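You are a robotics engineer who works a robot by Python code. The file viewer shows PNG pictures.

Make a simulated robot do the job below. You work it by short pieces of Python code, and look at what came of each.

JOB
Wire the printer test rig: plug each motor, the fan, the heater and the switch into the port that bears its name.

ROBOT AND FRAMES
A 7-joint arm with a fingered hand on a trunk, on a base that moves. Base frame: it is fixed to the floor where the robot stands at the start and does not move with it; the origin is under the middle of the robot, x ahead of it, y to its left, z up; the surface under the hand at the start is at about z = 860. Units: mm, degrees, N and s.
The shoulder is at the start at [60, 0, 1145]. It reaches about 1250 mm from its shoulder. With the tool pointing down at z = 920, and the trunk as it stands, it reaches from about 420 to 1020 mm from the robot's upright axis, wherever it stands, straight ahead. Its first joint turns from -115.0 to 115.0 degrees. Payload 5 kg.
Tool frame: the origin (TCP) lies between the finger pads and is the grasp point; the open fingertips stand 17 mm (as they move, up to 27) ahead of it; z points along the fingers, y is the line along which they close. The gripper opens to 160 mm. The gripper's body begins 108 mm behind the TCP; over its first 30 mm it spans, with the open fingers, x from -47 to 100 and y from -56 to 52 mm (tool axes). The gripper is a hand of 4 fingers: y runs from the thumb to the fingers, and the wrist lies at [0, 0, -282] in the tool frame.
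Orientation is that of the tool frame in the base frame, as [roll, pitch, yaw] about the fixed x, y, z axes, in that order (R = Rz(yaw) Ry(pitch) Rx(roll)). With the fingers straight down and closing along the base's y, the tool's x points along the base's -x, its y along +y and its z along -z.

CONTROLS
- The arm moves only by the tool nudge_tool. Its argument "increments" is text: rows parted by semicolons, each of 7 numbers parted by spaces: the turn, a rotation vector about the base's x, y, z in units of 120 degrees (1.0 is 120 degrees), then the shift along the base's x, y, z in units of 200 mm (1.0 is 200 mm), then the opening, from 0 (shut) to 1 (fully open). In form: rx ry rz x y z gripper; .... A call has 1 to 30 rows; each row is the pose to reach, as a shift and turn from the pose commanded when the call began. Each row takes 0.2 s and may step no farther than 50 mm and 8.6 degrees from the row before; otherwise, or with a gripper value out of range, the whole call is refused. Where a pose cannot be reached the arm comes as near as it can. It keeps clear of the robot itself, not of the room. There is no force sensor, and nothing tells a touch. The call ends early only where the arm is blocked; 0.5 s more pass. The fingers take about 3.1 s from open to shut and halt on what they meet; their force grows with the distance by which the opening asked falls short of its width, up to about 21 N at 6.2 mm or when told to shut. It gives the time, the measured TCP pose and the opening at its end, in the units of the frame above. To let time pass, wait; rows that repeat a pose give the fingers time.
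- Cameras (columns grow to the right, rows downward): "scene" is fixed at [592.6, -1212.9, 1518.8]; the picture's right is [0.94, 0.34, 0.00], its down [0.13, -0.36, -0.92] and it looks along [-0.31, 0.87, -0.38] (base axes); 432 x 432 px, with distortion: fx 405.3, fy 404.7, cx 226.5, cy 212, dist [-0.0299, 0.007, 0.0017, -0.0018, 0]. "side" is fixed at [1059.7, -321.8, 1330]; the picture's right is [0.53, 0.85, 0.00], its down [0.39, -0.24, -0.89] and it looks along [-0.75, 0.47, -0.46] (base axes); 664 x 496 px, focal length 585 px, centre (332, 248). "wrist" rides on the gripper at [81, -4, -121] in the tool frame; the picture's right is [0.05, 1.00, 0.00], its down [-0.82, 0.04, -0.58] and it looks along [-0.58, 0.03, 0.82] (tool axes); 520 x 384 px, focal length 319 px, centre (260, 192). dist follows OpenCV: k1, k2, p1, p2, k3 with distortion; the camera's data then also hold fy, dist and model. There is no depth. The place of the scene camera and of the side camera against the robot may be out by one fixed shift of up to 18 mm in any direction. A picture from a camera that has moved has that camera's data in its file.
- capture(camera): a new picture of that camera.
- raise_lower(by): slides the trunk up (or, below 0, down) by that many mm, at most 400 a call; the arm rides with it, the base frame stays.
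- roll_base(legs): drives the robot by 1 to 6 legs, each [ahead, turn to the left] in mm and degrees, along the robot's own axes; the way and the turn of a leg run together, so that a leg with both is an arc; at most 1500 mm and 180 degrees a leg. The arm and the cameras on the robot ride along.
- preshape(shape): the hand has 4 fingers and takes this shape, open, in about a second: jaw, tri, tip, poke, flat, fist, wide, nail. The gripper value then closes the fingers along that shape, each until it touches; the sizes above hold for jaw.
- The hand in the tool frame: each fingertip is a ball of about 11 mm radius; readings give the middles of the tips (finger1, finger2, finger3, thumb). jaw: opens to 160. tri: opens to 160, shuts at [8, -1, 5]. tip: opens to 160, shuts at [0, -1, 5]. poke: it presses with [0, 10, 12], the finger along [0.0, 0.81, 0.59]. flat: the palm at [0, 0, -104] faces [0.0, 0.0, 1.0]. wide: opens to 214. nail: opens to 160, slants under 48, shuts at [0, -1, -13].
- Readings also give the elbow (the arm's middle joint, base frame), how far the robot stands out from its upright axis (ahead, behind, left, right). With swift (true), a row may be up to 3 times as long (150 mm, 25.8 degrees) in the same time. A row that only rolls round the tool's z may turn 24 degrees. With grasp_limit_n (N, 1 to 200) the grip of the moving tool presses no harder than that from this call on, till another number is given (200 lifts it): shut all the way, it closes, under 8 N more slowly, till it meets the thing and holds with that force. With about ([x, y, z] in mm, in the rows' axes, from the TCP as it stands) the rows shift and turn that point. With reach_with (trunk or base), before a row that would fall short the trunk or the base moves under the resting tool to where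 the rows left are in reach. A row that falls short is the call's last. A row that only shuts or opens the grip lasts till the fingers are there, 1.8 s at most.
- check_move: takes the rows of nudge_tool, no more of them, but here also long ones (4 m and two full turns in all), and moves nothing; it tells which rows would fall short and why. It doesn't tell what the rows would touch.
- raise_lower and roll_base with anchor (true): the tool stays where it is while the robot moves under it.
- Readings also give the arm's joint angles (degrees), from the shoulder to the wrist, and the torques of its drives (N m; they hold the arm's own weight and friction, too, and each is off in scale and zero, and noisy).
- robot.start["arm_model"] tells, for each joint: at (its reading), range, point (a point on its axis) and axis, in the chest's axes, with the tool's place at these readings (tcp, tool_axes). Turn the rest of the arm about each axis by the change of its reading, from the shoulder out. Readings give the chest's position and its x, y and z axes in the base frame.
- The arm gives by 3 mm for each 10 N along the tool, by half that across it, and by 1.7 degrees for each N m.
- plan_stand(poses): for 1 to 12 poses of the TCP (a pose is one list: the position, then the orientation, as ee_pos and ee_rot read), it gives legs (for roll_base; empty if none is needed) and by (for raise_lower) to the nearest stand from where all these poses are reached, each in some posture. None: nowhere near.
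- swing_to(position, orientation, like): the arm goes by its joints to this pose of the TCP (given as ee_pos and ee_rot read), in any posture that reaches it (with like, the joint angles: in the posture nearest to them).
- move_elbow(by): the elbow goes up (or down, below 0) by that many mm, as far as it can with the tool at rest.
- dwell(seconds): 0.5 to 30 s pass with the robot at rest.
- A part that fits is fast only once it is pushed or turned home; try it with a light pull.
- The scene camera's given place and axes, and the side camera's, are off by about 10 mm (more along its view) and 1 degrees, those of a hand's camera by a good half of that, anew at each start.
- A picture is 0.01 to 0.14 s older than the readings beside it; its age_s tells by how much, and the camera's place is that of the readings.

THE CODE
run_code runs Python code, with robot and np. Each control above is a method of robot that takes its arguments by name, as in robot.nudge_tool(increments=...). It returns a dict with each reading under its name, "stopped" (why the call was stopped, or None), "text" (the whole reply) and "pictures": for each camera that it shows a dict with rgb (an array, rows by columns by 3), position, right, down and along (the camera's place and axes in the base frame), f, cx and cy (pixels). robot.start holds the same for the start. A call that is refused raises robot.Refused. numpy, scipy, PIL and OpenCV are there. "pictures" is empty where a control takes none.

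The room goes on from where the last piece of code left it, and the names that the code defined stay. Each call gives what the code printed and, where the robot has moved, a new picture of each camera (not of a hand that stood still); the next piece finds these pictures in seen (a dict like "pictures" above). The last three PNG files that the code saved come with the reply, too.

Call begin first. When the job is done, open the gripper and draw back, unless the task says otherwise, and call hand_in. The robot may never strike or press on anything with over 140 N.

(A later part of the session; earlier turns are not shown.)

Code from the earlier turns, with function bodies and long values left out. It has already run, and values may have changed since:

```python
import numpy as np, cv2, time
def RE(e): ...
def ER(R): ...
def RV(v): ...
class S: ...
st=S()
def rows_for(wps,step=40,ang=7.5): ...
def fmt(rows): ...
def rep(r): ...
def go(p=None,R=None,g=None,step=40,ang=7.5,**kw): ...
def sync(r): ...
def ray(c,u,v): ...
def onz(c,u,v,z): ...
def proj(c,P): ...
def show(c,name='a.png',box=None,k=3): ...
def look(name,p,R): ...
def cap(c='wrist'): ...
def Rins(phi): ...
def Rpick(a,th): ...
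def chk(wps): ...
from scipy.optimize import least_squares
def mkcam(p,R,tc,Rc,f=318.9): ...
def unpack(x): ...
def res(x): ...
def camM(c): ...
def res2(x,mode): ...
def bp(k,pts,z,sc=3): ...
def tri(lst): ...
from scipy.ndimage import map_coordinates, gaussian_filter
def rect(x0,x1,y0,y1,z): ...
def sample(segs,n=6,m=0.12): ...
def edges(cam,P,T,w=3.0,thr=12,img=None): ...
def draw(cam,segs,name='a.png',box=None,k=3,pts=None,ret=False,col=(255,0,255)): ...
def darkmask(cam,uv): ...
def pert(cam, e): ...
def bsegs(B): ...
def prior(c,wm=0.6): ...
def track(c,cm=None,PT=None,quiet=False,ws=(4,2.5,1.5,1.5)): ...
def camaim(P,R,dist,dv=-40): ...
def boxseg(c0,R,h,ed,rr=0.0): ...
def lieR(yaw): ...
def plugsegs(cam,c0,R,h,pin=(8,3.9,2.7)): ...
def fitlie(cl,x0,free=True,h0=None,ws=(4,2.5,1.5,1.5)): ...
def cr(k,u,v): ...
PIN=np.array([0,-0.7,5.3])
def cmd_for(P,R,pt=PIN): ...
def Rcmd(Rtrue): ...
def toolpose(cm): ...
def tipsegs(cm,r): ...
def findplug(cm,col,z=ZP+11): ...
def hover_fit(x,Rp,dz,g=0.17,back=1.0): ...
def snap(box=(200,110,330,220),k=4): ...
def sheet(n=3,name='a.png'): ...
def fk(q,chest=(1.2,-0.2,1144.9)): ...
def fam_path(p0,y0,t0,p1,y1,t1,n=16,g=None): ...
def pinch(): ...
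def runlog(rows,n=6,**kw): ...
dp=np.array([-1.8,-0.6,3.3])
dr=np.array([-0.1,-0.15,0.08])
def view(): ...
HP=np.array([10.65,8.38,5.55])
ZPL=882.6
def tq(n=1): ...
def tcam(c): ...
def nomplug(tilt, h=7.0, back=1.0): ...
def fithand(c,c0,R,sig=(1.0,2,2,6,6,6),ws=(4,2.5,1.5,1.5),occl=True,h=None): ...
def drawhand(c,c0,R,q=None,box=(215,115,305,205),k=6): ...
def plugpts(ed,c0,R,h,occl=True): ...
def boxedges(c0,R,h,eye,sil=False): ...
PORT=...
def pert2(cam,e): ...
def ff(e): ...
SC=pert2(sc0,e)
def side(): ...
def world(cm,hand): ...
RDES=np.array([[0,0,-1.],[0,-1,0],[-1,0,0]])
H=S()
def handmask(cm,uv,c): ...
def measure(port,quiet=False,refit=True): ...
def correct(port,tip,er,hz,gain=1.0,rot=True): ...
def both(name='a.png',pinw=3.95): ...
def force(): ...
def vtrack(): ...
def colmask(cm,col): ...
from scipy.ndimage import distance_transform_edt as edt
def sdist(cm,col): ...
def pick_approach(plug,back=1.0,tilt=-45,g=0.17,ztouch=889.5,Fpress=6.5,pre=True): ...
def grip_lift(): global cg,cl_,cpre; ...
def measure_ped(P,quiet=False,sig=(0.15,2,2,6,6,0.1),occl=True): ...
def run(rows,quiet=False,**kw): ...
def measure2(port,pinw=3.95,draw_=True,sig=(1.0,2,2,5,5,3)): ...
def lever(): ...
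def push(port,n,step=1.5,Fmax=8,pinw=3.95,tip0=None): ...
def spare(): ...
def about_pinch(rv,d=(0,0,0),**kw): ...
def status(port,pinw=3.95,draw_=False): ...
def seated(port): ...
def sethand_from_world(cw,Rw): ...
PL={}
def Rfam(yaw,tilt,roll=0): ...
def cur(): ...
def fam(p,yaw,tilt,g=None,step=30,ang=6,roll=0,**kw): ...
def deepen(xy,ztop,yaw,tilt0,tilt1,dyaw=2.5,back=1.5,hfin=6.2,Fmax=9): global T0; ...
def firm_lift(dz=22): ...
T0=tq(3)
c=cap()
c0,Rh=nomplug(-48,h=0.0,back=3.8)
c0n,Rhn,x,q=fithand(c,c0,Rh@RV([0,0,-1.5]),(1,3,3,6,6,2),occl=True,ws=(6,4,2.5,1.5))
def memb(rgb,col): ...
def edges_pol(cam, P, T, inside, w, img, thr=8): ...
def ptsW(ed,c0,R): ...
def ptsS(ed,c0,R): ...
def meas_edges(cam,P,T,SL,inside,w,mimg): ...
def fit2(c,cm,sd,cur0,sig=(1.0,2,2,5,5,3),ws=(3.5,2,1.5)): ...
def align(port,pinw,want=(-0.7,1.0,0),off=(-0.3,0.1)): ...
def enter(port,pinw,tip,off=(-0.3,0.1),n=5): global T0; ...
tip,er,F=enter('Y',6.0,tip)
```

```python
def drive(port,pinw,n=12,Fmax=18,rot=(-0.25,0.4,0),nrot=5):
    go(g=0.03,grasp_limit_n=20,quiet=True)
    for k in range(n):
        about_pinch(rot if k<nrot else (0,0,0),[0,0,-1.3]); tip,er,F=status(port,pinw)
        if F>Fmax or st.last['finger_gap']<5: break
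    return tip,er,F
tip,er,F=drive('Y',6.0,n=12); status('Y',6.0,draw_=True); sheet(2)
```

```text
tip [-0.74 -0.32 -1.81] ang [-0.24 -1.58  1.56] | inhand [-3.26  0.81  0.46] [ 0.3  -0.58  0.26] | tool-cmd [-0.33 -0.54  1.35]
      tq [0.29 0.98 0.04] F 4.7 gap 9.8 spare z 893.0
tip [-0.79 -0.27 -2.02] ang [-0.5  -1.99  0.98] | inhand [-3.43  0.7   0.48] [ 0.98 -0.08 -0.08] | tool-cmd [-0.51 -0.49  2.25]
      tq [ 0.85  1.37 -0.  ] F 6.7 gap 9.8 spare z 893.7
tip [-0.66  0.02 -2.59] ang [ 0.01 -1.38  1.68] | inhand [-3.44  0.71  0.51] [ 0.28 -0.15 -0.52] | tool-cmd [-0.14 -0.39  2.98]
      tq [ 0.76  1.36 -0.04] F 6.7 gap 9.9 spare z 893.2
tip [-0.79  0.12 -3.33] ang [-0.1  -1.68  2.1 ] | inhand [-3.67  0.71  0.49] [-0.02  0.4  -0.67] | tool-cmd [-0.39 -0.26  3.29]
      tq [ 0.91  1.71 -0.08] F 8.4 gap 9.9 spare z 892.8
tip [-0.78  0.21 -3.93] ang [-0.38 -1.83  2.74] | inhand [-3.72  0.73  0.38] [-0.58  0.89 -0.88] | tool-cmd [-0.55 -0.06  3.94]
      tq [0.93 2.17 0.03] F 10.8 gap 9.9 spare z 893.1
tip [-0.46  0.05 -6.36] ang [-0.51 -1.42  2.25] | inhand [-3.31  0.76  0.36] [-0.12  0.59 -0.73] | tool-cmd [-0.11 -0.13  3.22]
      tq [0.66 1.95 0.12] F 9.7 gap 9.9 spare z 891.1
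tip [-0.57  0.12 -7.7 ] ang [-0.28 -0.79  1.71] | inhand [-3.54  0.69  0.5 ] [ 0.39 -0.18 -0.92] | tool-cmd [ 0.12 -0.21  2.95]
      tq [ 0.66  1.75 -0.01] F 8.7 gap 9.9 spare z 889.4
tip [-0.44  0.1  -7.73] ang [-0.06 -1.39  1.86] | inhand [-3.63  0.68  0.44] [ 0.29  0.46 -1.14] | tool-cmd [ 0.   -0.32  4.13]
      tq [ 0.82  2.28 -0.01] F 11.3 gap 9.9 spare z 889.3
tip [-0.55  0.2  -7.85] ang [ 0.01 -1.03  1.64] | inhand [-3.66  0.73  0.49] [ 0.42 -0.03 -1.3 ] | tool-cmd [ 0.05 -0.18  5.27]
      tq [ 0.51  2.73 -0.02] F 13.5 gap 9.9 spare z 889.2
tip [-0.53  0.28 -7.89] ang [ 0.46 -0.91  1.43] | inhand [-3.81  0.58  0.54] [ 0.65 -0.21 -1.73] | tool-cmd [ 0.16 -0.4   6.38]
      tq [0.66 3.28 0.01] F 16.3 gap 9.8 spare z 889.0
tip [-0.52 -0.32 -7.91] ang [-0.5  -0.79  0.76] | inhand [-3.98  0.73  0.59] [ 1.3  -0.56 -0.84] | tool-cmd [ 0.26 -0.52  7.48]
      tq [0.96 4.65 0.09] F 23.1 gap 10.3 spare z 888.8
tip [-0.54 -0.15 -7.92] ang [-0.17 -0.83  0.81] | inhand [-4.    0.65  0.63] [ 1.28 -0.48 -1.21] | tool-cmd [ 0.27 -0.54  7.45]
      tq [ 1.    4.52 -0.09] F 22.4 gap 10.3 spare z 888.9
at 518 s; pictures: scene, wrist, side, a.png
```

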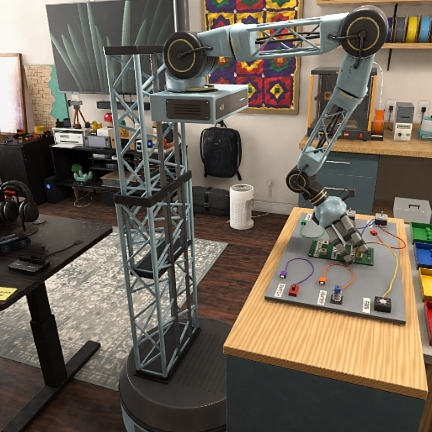

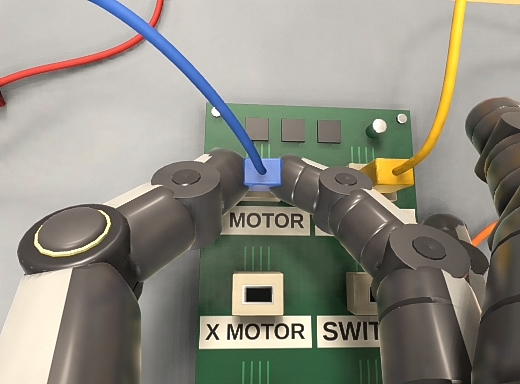

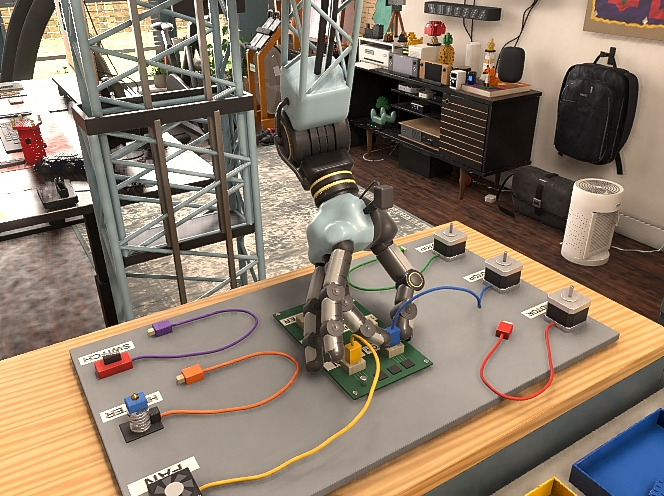

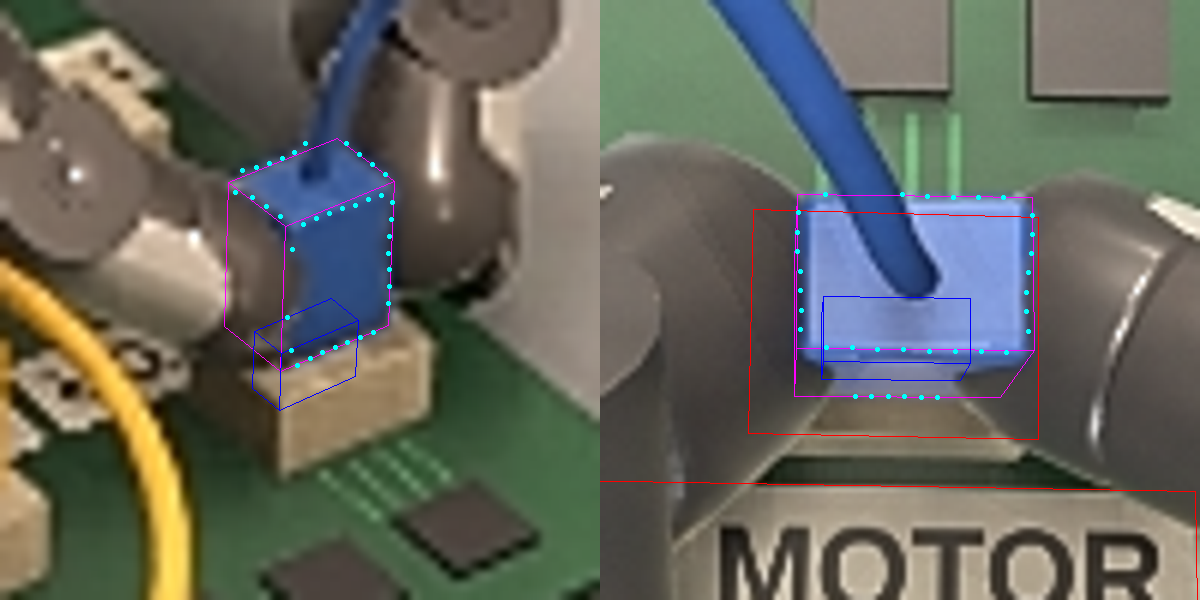

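```python
def relax():
    p_,R_=toolpose(H.cm); dz=(p_-st.p-dp)[2]; about_pinch([0,0,0],[0,0,max(0,dz-1.2)])
def repress(port,pinw,up=4.0,gopen=0.135):
    global T0
    cw0=np.r_[PORT[port][:2],H.cw[2]]; relax(); go(g=gopen,quiet=True); robot.dwell(seconds=0.5)
    p_,R_=sethand_from_world(cw0,RDES); pv=p_+R_@PIN; print('pinch rel plug',pv-cw0)
    about_pinch([0,0,0],[*(cw0-pv)[:2],cw0[2]+up-pv[2]]); T0=tq(3)
    sethand_from_world(cw0,RDES); measure2(port,pinw)
    go(g=0.03,grasp_limit_n=20,quiet=True); robot.dwell(seconds=0.5); sethand_from_world(cw0,RDES)
    for k in range(6):
        about_pinch([0,0,0],[0,0,-1.5]); tip,er,F=status(port,pinw)
        if F>14: break
    relax(); go(g=gopen,quiet=True); robot.dwell(seconds=0.5); sethand_from_world(cw0,RDES); measure2(port,pinw)
def withdraw():
    go(st.p+np.array([-20,0,22]),step=6,quiet=True); go(st.p+np.array([-25,0,40]),step=15,quiet=True)
repress('Y',6.0); withdraw(); sheet(2)
```

```text
pinch rel plug [-0.69 -0.53 -0.56]
tip [-0.64  0.11 -7.86] ang [0.53 0.31 2.01] | inhand [ 1.01 -0.22  0.33] [ 0.05 -1.04 -1.81] | tool-cmd [-0.45 -1.82  1.76]
tip [-0.62 -1.43 -8.02] ang [-3.56  0.13 -0.3 ] | inhand [ 0.71 -0.14  1.14] [ 2.34 -0.98  2.25] | tool-cmd [ 0.32 -1.88  2.77]
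      tq [-0.16 -0.64 -0.04] F -3.2 gap 13.7 spare z 895.5
tip [-0.64 -1.76 -8.03] ang [-3.7   0.3  -1.33] | inhand [0.36 0.13 0.94] [ 3.35 -1.23  2.48] | tool-cmd [ 0.16 -1.92  3.9 ]
      tq [0.36 0.87 0.05] F 4.3 gap 13.8 spare z 895.0
tip [-0.6  -1.46 -8.15] ang [-3.3  -0.01  0.01] | inhand [0.08 0.15 1.12] [ 2.04 -0.96  1.94] | tool-cmd [ 0.25 -1.71  5.01]
      tq [0.37 1.26 0.07] F 6.2 gap 13.6 spare z 894.8
tip [-0.63 -1.22 -8.12] ang [-2.54  0.14 -0.2 ] | inhand [-0.3   0.08  1.08] [ 2.34 -1.25  1.25] | tool-cmd [ 0.23 -1.83  6.16]
      tq [ 0.9   2.65 -0.11] F 13.1 gap 13.7 spare z 894.3
tip [-0.64 -1.13 -8.19] ang [-2.31  1.16  0.23] | inhand [-0.59  0.27  1.32] [ 1.78 -2.35  1.03] | tool-cmd [ 0.79 -1.62  7.3 ]
      tq [ 0.48  3.09 -0.01] F 15.3 gap 14.1 spare z 893.9
tip [-0.4  0.2 -7.9] ang [0.65 0.29 1.69] | inhand [-0.78 -0.04  0.55] [ 0.37 -0.98 -1.94] | tool-cmd [ 0.03 -1.63  1.34]
at 540 s; pictures: scene, wrist, side, a.png
```

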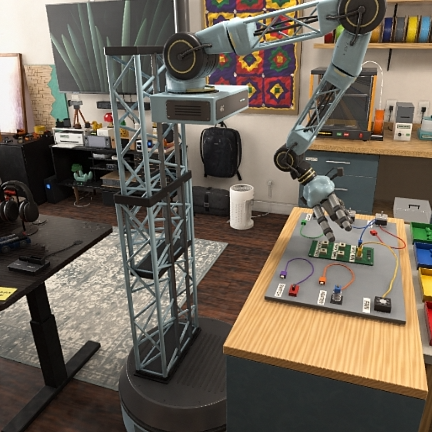

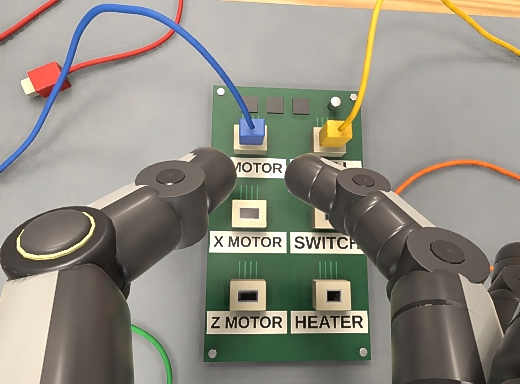

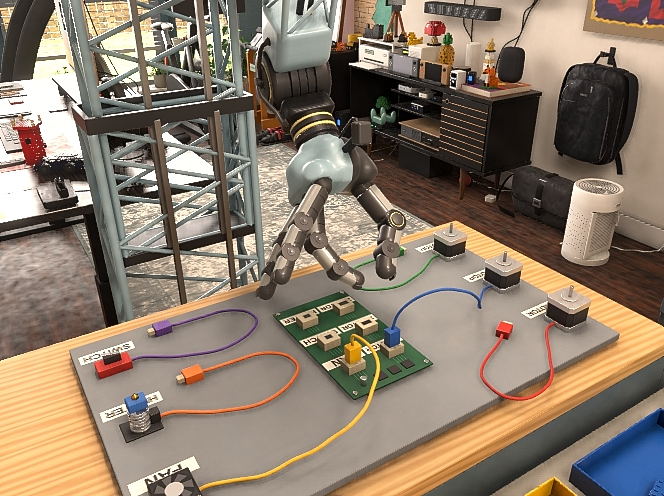

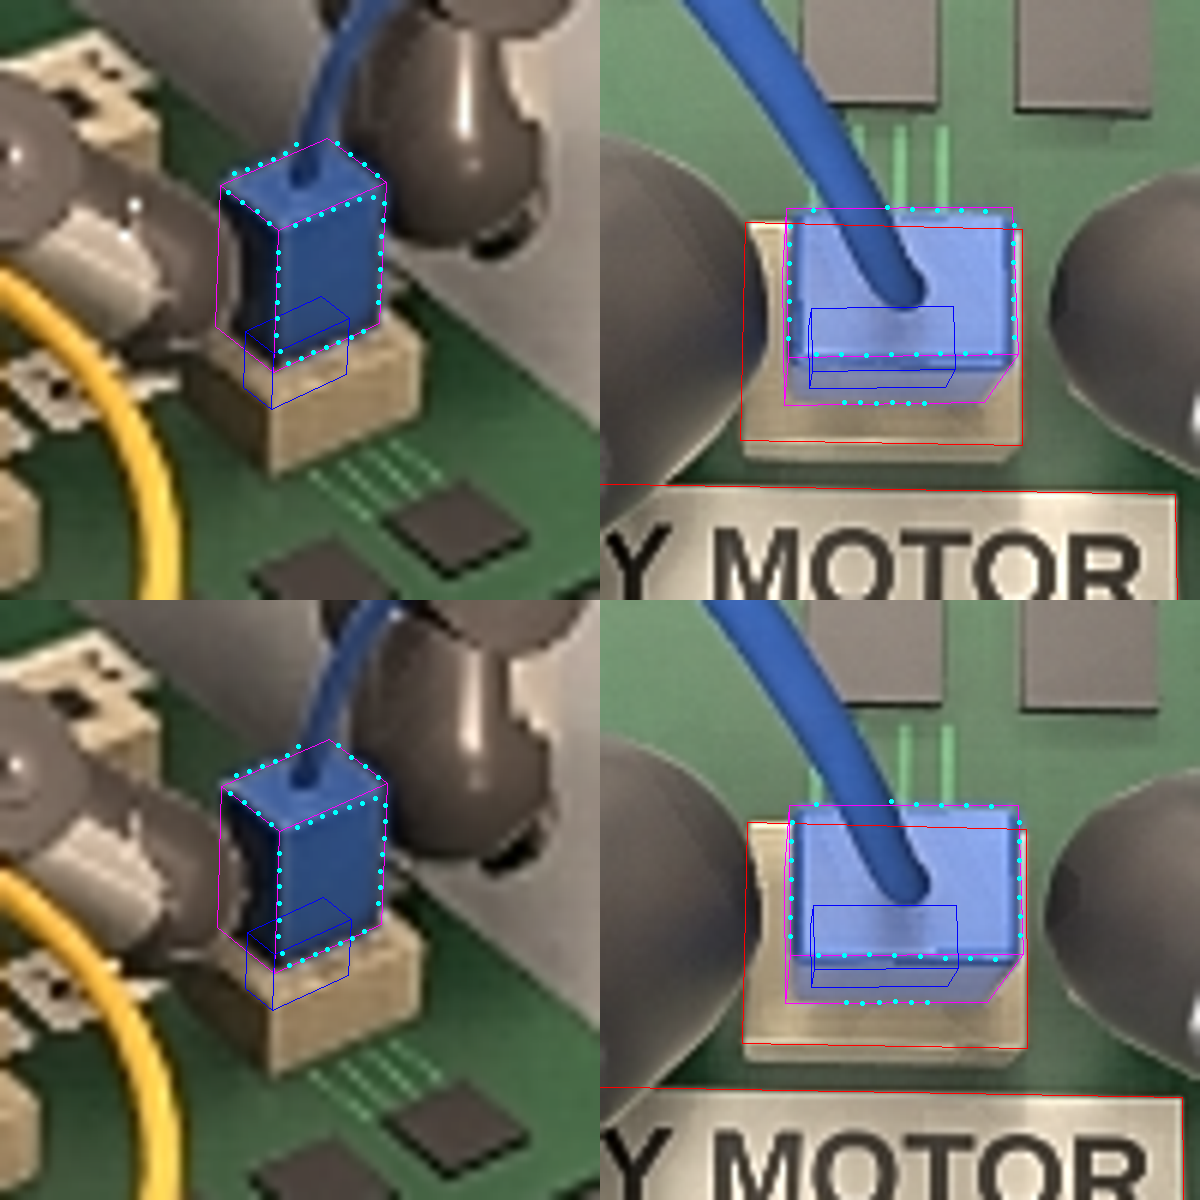

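```python
go(st.p+[0,0,30],g=1.0,quiet=True)
fam([640,120,1030],-10,25); va=view()
fam([640,150,1030],-70,10); vb=view(); sd=side()
from scipy.spatial import cKDTree
def cloud(col,vs,lo,hi,res=2.5,tol=1.0):
    X,Y,Z=np.meshgrid(*[np.arange(l,h,res) for l,h in zip(lo,hi)],indexing='ij'); P_=np.stack([X.ravel(),Y.ravel(),Z.ravel()],1)
    for cm in vs:
        D_=edt(~colmask(cm,col)); uv=proj(cm,P_)-.5; P_=P_[map_coordinates(D_,uv.T[::-1],order=1,mode='constant',cval=0)<tol]
    return P_
BL=cloud('blue',[va,vb,sd],(540,20,877),(735,255,985),tol=1.5)
for y in range(30,255,15):
    m=abs(BL[:,1]-y)<3
    if m.any(): print(y,BL[m].mean(0),BL[m].std(0))
print(findplug(va,'red'),findplug(vb,'red'))
show(va,'a.png',k=2); show(vb,'b.png',k=2)
```

```text
t 542.1 pos [641.5, 117.8, 1034.1] rot [-179.7, -25.0, -10.3] gap 148.1 stop None q [-4.7, 53.5, 13.0, 125.3, 41.3, -29.0, 68.9]
t 545.3 pos [639.8, 151.2, 1036.5] rot [-179.8, -9.9, -70.2] gap 160.1 stop None q [-6.7, 54.7, 15.2, 110.6, 121.9, -26.4, 50.7]
30 [609.56  31.19 911.48] [3.37 1.65 7.49]
45 [611.66  43.95 926.34] [ 5.01  1.79 18.56]
60 [624.03  59.58 962.42] [2.78 2.08 3.25]
75 [635.83  74.58 972.21] [2.12 2.   1.9 ]
90 [643.57  90.71 973.43] [1.24 1.75 1.24]
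105 [648.44 105.31 968.88] [1.21 1.95 1.65]
120 [651.94 119.72 961.44] [1.04 2.19 2.29]
135 [649.5  136.12 946.  ] [1.   1.85 5.67]
150 [639.79 149.51 936.44] [1.9  1.94 7.22]
165 [626.4  165.22 925.24] [2.28 2.04 7.78]
180 [611.37 180.12 908.25] [2.63 2.04 6.23]
195 [598.27 195.51 896.1 ] [2.13 1.98 7.79]
210 [586.49 209.94 886.23] [2.25 2.   7.71]
225 [574.64 224.4  885.69] [1.77 1.87 4.98]
240 [565.  240.  881.5] [1.58 2.24 2.77]
[(array([652.8 , 185.58, 884.8 ]), np.int32(456))] [(array([654.04, 186.76, 884.8 ]), np.int32(509))]
at 546 s; pictures: scene, wrist, side, a.png, b.png
```

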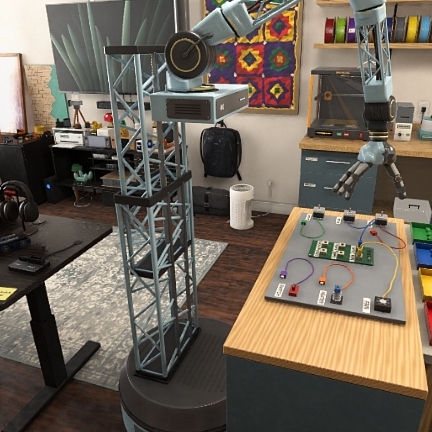

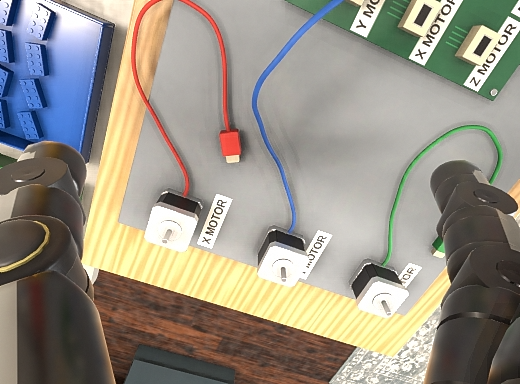

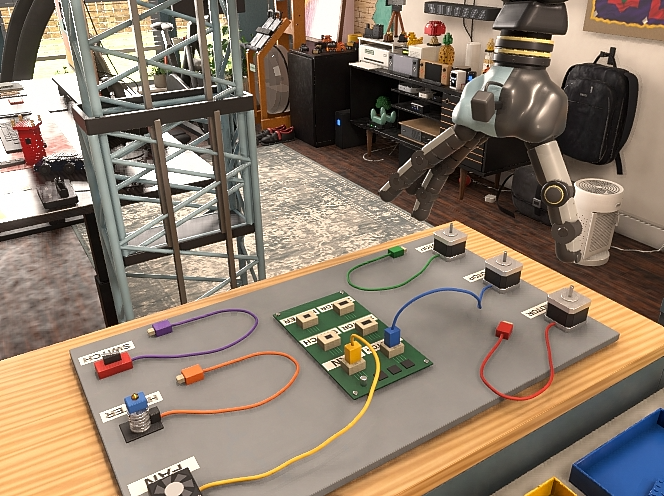

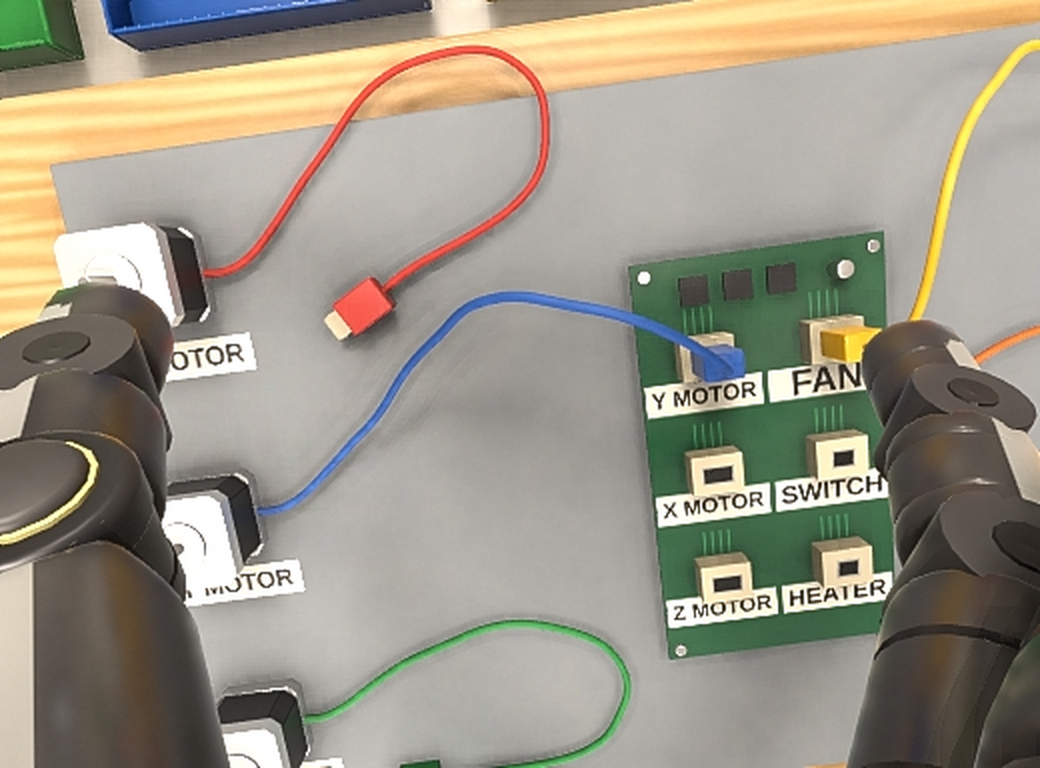

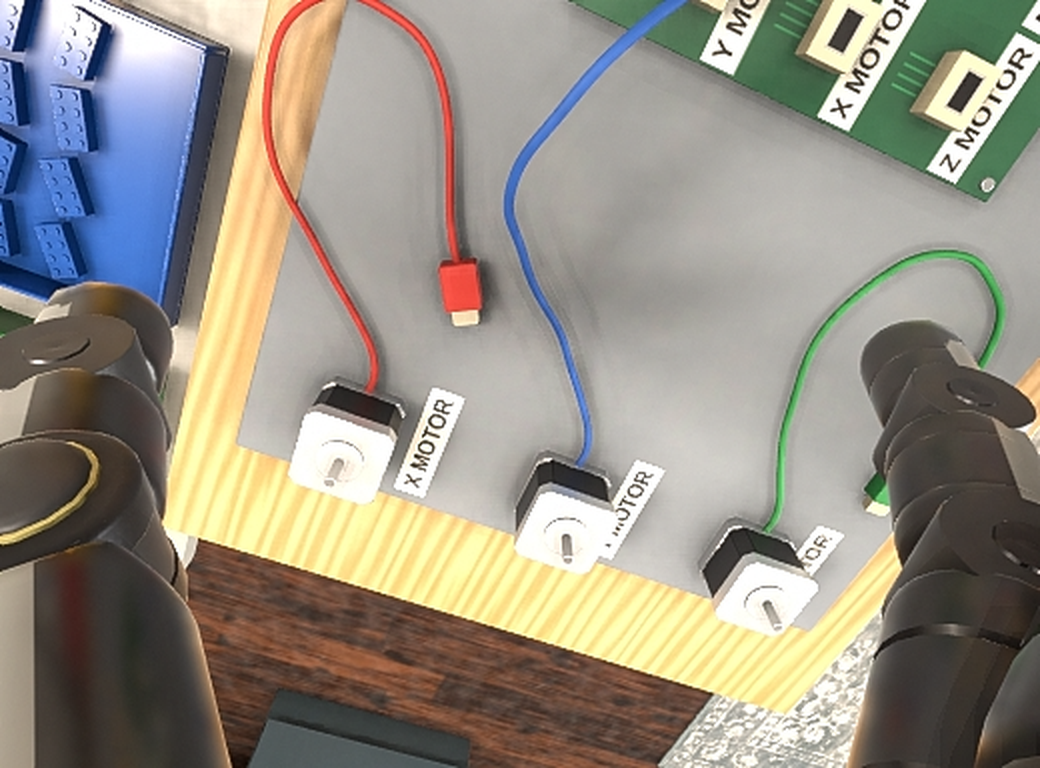

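```python
x=fitlie([va,vb],np.r_[653.4,186,ZPL,113,HP],ws=(5,3,2,1.5)); print(x[:4])
print([onz(va,u/2,v/2,880) for u,v in ((420,268),(460,243),(510,208),(545,140),(475,48),(345,118),(260,248))])
fam([668,125,1000],30,0,g=0.05,grasp_limit_n=4); 
fam([668,125,915],30,0,step=12,quiet=True); T0=tq(2); c=snap(box=(110,20,410,300),k=2)
fam([668,125,893.5],30,0,step=5,quiet=True); print(tq(2)-T0); snap(box=(110,20,410,300),k=2); sheet()
```

```text
[652.87 184.23 898.44 115.22]
[array([665.79, 159.53, 880.  ]), array([674.26, 139.86, 880.  ]), array([686.3 , 115.39, 880.  ]), array([712.77,  96.14, 880.  ]), array([753.79, 120.93, 880.  ]), array([733.51, 181.09, 880.  ]), array([684.39, 229.21, 880.  ])]
t 549.8 pos [670.0, 124.4, 1004.7] rot [-179.6, 0.1, 30.2] gap 9.7 stop None q [18.1, 66.7, 37.9, 105.1, 109.6, -36.6, -54.8]
[ 0.15 -0.58 -1.13  1.16 -0.06 -0.04 -0.01]
at 555 s; pictures: scene, wrist, side, a.png
```

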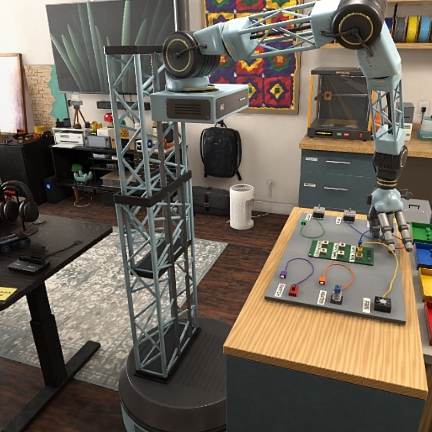

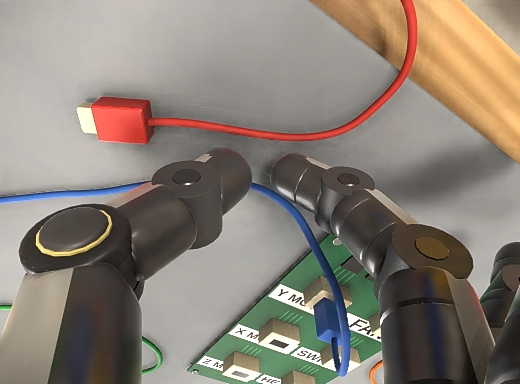

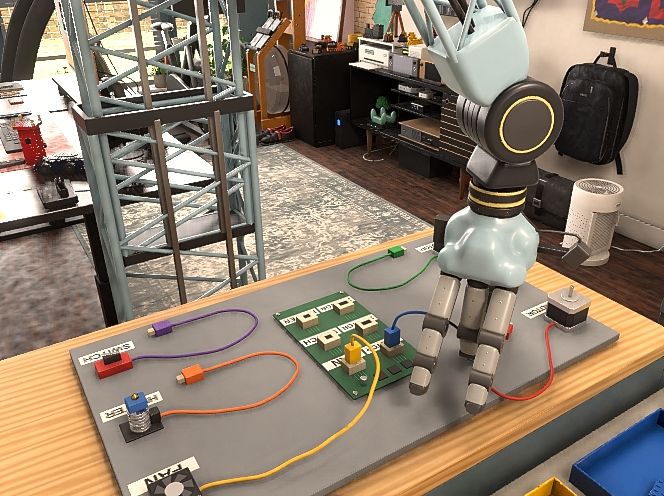

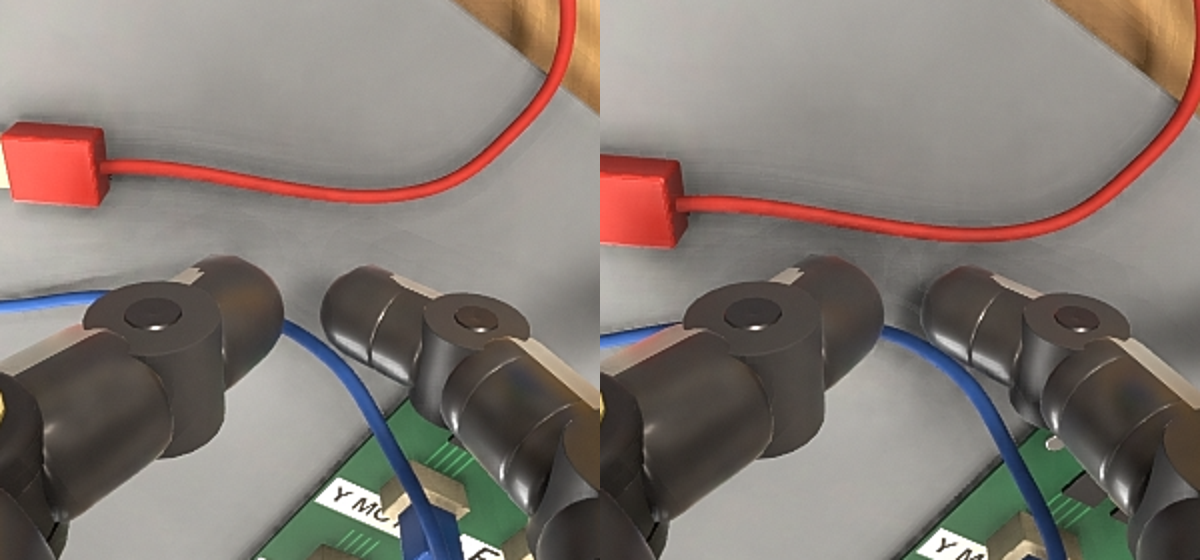

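```python
for z in (892.5,891.7,891.0):
    r=fam([668,125,z],30,0,quiet=True); d=tq(2)-T0; print(z,d,np.array(r['ee_pos'])-st.p-dp)
    if d[1]>1.5 and d[3]>1.0: break
zs=z+0.4
for p,yw in (([684,137],38),([698,152],50),([708,168],62)):
    r=fam([*p,zs],yw,0,step=4,quiet=True); print(tq(1)-T0); snap(box=(10,20,460,300),k=1.4)
sheet()
```

```text
892.5 [ 0.32  0.16 -0.05  1.17 -0.03 -0.08  0.11] [-1.05 -0.49  0.3 ]
891.7 [ 0.15  0.09 -0.52  0.92  0.05 -0.06 -0.02] [-0.45 -1.19 -1.6 ]
891.0 [ 1.23 -0.28 -0.91  0.7  -0.01 -0.06  0.1 ] [ 0.25 -1.19  0.3 ]
[ 1.56  0.33 -0.21  0.49  0.01  0.03 -0.02]
[ 0.29 -1.24  0.15  0.73  0.01 -0.1   0.07]
[-0.52 -1.45  0.59  1.13  0.07  0.18  0.05]
at 566 s; pictures: scene, wrist, side, a.png
```

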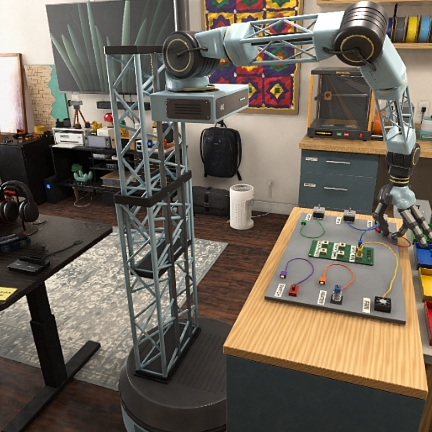

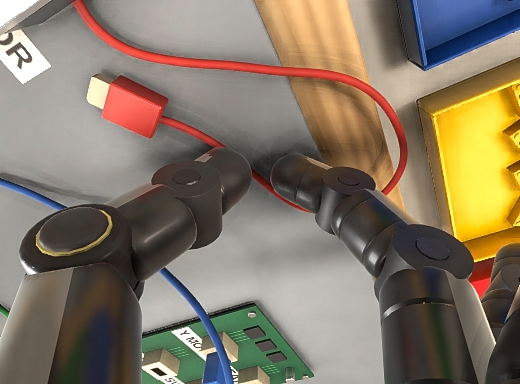

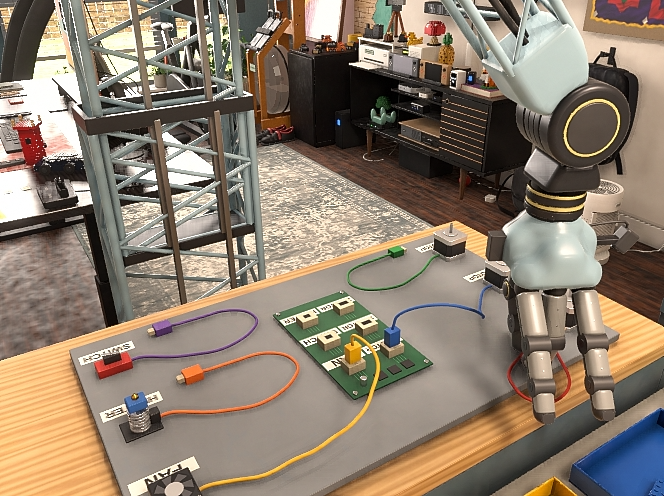

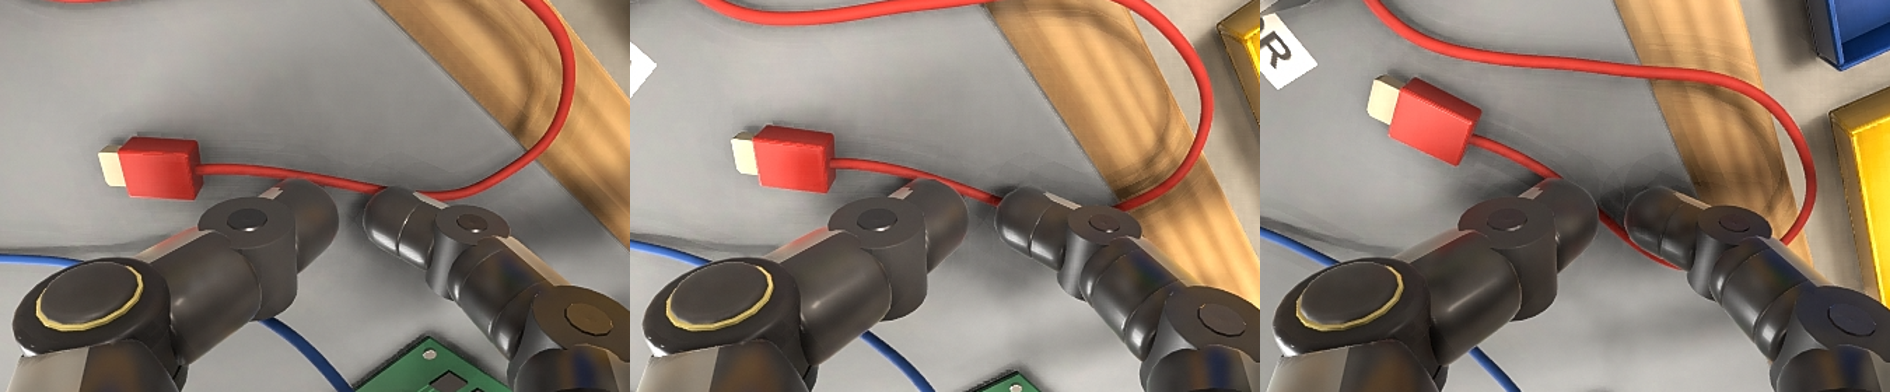

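```python
fam([708,168,1010],62,0,step=15,g=0.5,quiet=True)
fam([670,150,1020],10,22); va=view()
fam([660,170,1020],-55,5); vb=view(); sd=side()
BL=cloud('blue',[va,vb,sd],(540,20,877),(735,255,985),tol=1.5)
for y in range(45,255,15):
    m=abs(BL[:,1]-y)<3
    if m.any(): print(y,BL[m].mean(0),BL[m].std(0))
fp=findplug(vb,'red'); print(findplug(va,'red'),fp)
show(va,'a.png',k=2)
```

```text
t 570.3 pos [667.8, 147.5, 1023.9] rot [-180.0, -22.2, 10.0] gap 79.1 stop None q [21.0, 65.5, 40.5, 120.1, 53.8, -37.2, 17.4]
t 573.7 pos [659.4, 169.9, 1024.9] rot [-179.9, -4.8, -55.3] gap 79.1 stop None q [18.4, 69.6, 47.1, 107.3, 96.7, -47.7, 44.6]
45 [612.9   43.92 922.59] [ 5.35  1.84 16.52]
60 [633.12  59.84 954.81] [3.48 2.07 2.48]
75 [648.17  75.   959.5 ] [2.49 2.04 1.58]
90 [657.5   89.77 957.91] [1.85 1.98 1.61]
105 [663.18 105.23 951.77] [1.54 1.98 1.67]
120 [667.6 119.9 952.5] [ 2.5   2.06 15.17]
135 [661.5 134.5 929. ] [1.22 1.87 1.87]
150 [647.5  150.36 915.57] [1.89 2.08 2.26]
165 [635.   165.   903.25] [2.04 2.04 2.39]
180 [617.92 180.31 894.6 ] [ 3.03  2.08 11.91]
195 [603.98 194.72 895.61] [ 3.86  1.96 20.6 ]
210 [591.31 210.24 903.9 ] [2.51 2.03 4.93]
225 [578.01 224.49 891.04] [2.7  1.9  5.42]
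[(array([673.94, 212.07, 884.8 ]), np.int32(567))] [(array([674.52, 212.34, 884.8 ]), np.int32(560))]
at 574 s; pictures: scene, wrist, side, a.png
```

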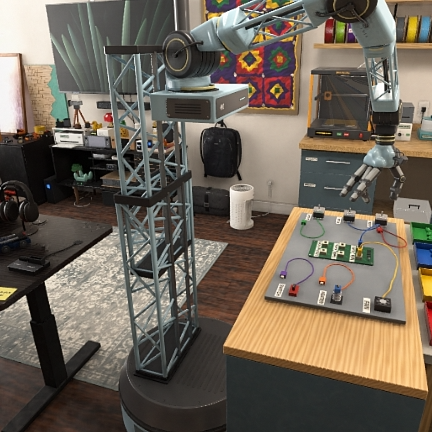

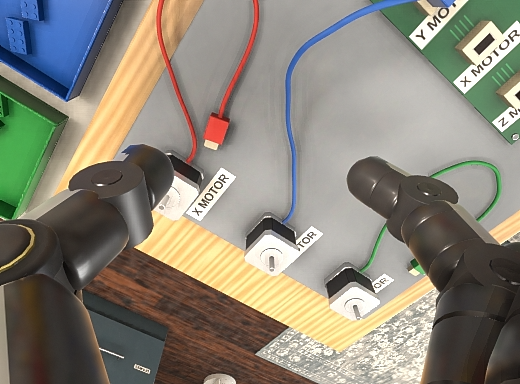

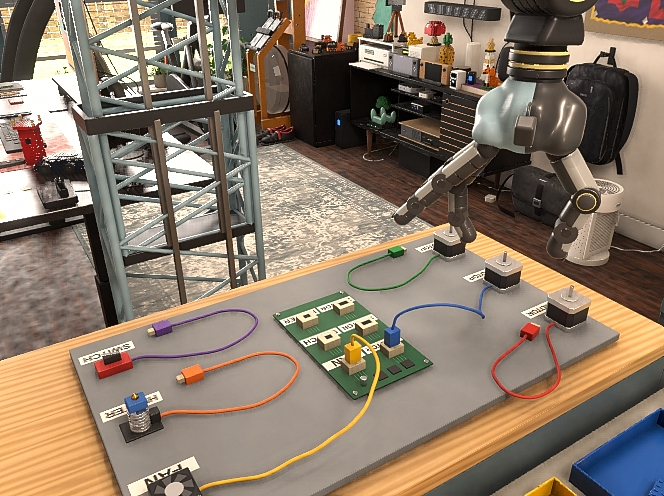

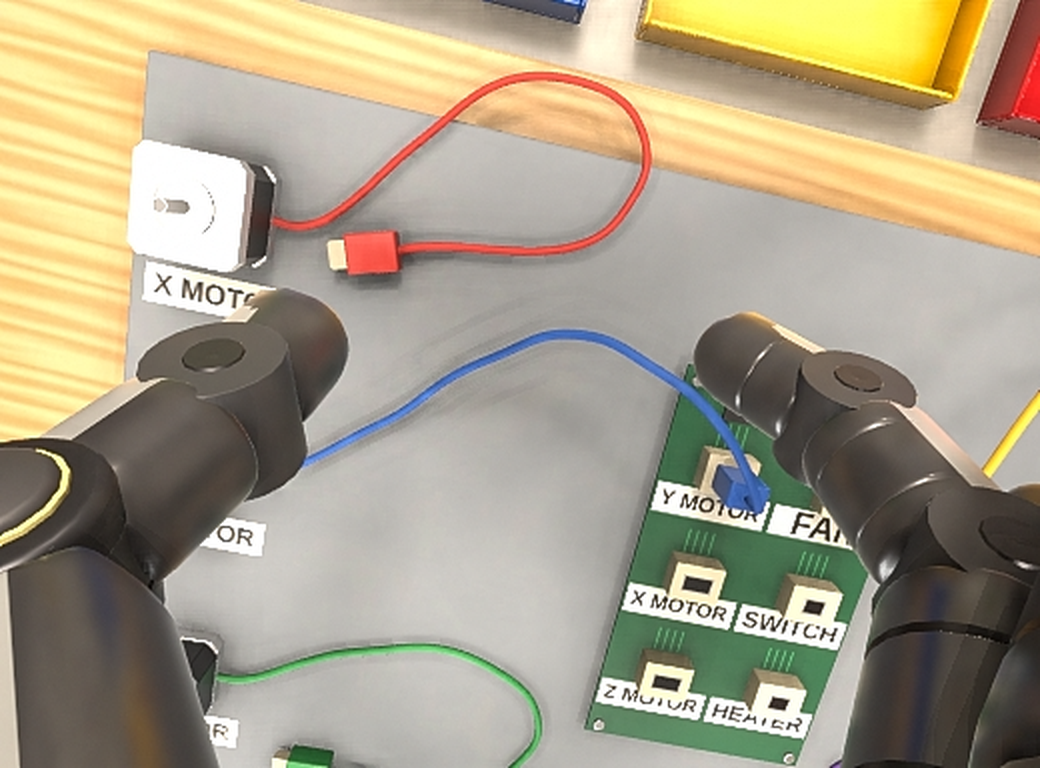

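```python
def fit_top(cl,x0):
    # lying plug with its height fixed
    x=np.array(x0,float)
    for w in (5,3,2,1.5):
        M=[]
        for cm in cl:
            c0=np.r_[x[:2],ZPL]; ed=boxedges(c0,lieR(x[2]),HP,cm['position']); P_,T_=sample(boxseg(c0,lieR(x[2]),HP,ed),8,.15); M.append((ed,*edges(cm,P_,T_,w,thr=20)))
        ff=lambda x: np.concatenate([((proj(cm,sample(boxseg(np.r_[x[:2],ZPL],lieR(x[2]),HP,ed),8,.15)[0])-q)*n).sum(1)[ok]/(0.3*w) for cm,(ed,q,n,ok) in zip(cl,M)])
        x=least_squares(ff,x,loss='cauchy').x
    return np.array([x[0],x[1],ZPL,x[2]])
print(fit_top([va],[674,212,104]),fit_top([vb],[674.5,212.3,104]))
PL['red']=fit_top([va,vb],[674.2,212.2,104])
print('leg',[onz(va,u/2,v/2,880) for u,v in ((280,223),(305,225),(330,215),(360,192),(400,160))])
print('shaft X',tri([(va,160/2,205/2),(SC,50+1564/3,200+259/3)]))
fam([674,210,1000],-70,-20,g=0.15,quiet=True); r=fam([674,210,975],-70,-41)
```

```text
[673.97 212.74 882.6  105.52] [674.2  213.69 882.6  105.94]
leg [array([677.52, 254.17, 880.  ]), array([678.96, 243.63, 880.  ]), array([685.35, 233.78, 880.  ]), array([697.42, 222.74, 880.  ]), array([713.75, 208.36, 880.  ])]
shaft X [677.74 276.09 933.62]
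t 577.1 pos [675.4, 205.6, 977.2] rot [179.9, 41.3, -70.2] gap 23.1 stop None q [39.9, 98.9, 65.2, 90.1, 126.0, -49.4, 8.7]
at 577 s; pictures: scene, wrist, side
```

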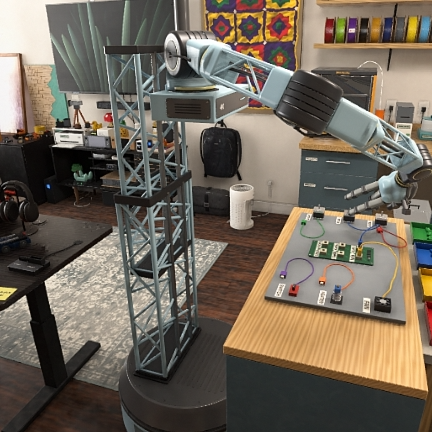

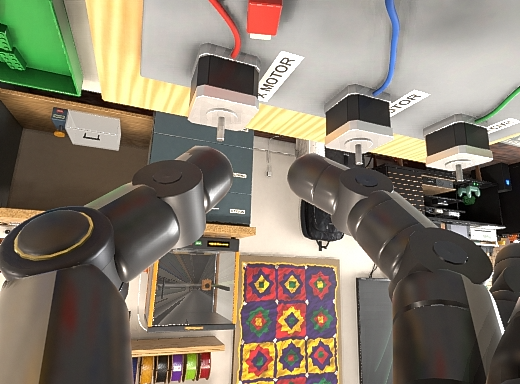

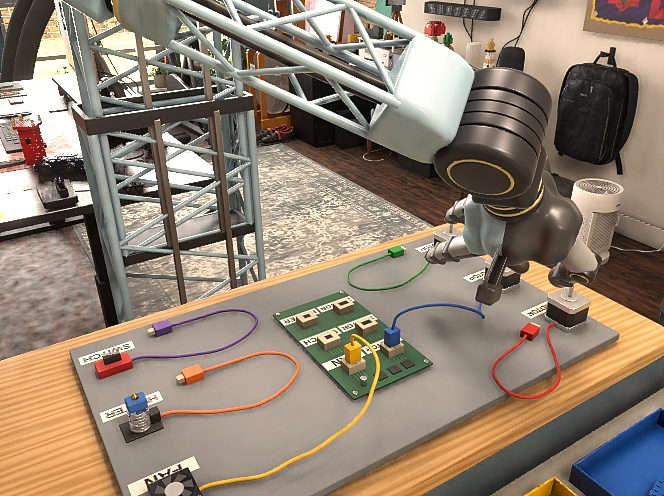

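```python
fam([660,180,1110],-70,-41,quiet=True)
def repost(like):
    P=st.p+dp; R=RV(dr)@st.R
    r=robot.swing_to(position=[float(v) for v in P],orientation=[float(v) for v in ER(R)],like=like); st.last=r; rep(r); print(np.array(r['ee_pos'])-P,r['chest position'])
repost([-15,55,-8,110,65,55,90])
es=[]
for p in ([665,190,1070],[670,200,1030],[674,210,990],[674,210,975]):
    r=fam(p,-70,-41); es.append(np.array(r['ee_pos'])-st.p-dp)
print(np.array(es))
```

```text
t 584.7 pos [660.5, 175.3, 1113.9] rot [-179.8, 40.8, -70.2] gap 23.2 stop None q [-19.7, 58.9, -25.9, 100.7, 69.4, 68.6, 108.5]
[-0.03 -1.19 -0.1 ] [0.2, -0.1, 1480.0]
t 585.6 pos [664.9, 185.8, 1074.0] rot [179.9, 41.0, -70.2] gap 23.2 stop None q [-19.5, 63.2, -24.7, 97.9, 71.3, 67.7, 107.7]
t 586.5 pos [670.3, 197.1, 1034.1] rot [180.0, 41.0, -70.2] gap 23.2 stop None q [-18.8, 67.1, -22.8, 95.0, 72.6, 66.0, 107.3]
t 587.3 pos [674.9, 206.4, 994.4] rot [180.0, 41.0, -70.2] gap 23.2 stop None q [-18.7, 71.1, -21.8, 91.6, 74.2, 65.0, 107.2]
t 588.1 pos [675.3, 206.3, 980.6] rot [179.9, 40.8, -70.2] gap 23.2 stop None q [-18.3, 72.5, -21.2, 90.7, 74.6, 64.3, 106.7]
[[-0.63 -0.69  0.  ]
 [-0.23  0.61  0.1 ]
 [ 0.37 -0.09  0.4 ]
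 [ 0.77 -0.19  1.6 ]]
at 588 s; pictures: scene, wrist, side
```

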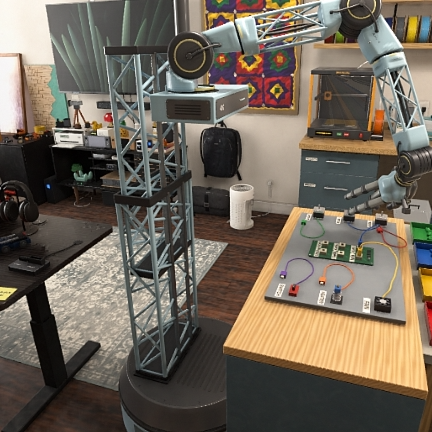

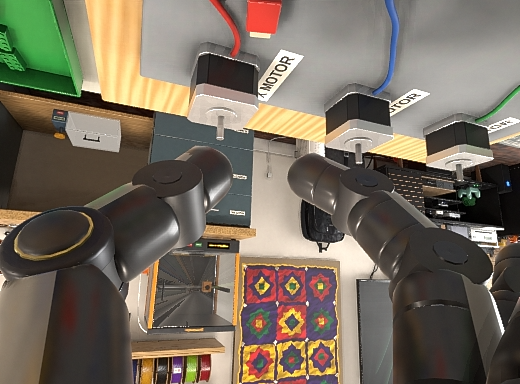

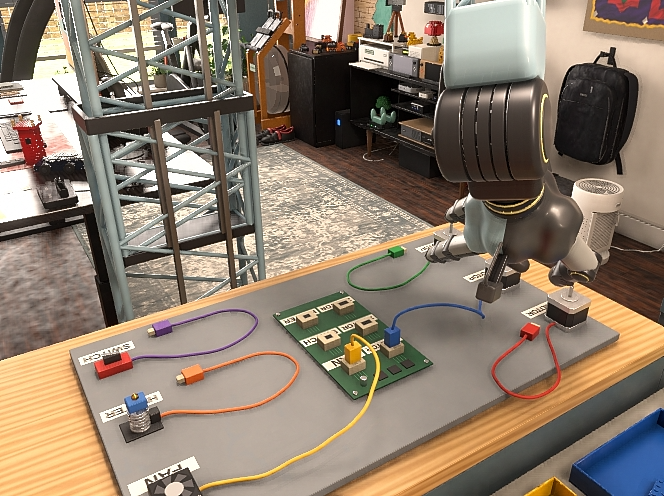

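```python
print(cur())
```

```text
(array([674., 210., 975.]), np.float64(-70.00000000000001), np.float64(-41.00000000000001), np.float64(1.512608584252787e-14))
at 588 s; pictures: none, as the robot has not moved
```

```python
c=cap('wrist'); show(c,'a.png',k=2)
s=cap('side'); show(s,'b.png',k=2)
s2=cap('scene'); show(s2,'c.png',box=(120,130,380,330),k=4)
```

```text
at 588 s; pictures: a.png, b.png, c.png
```

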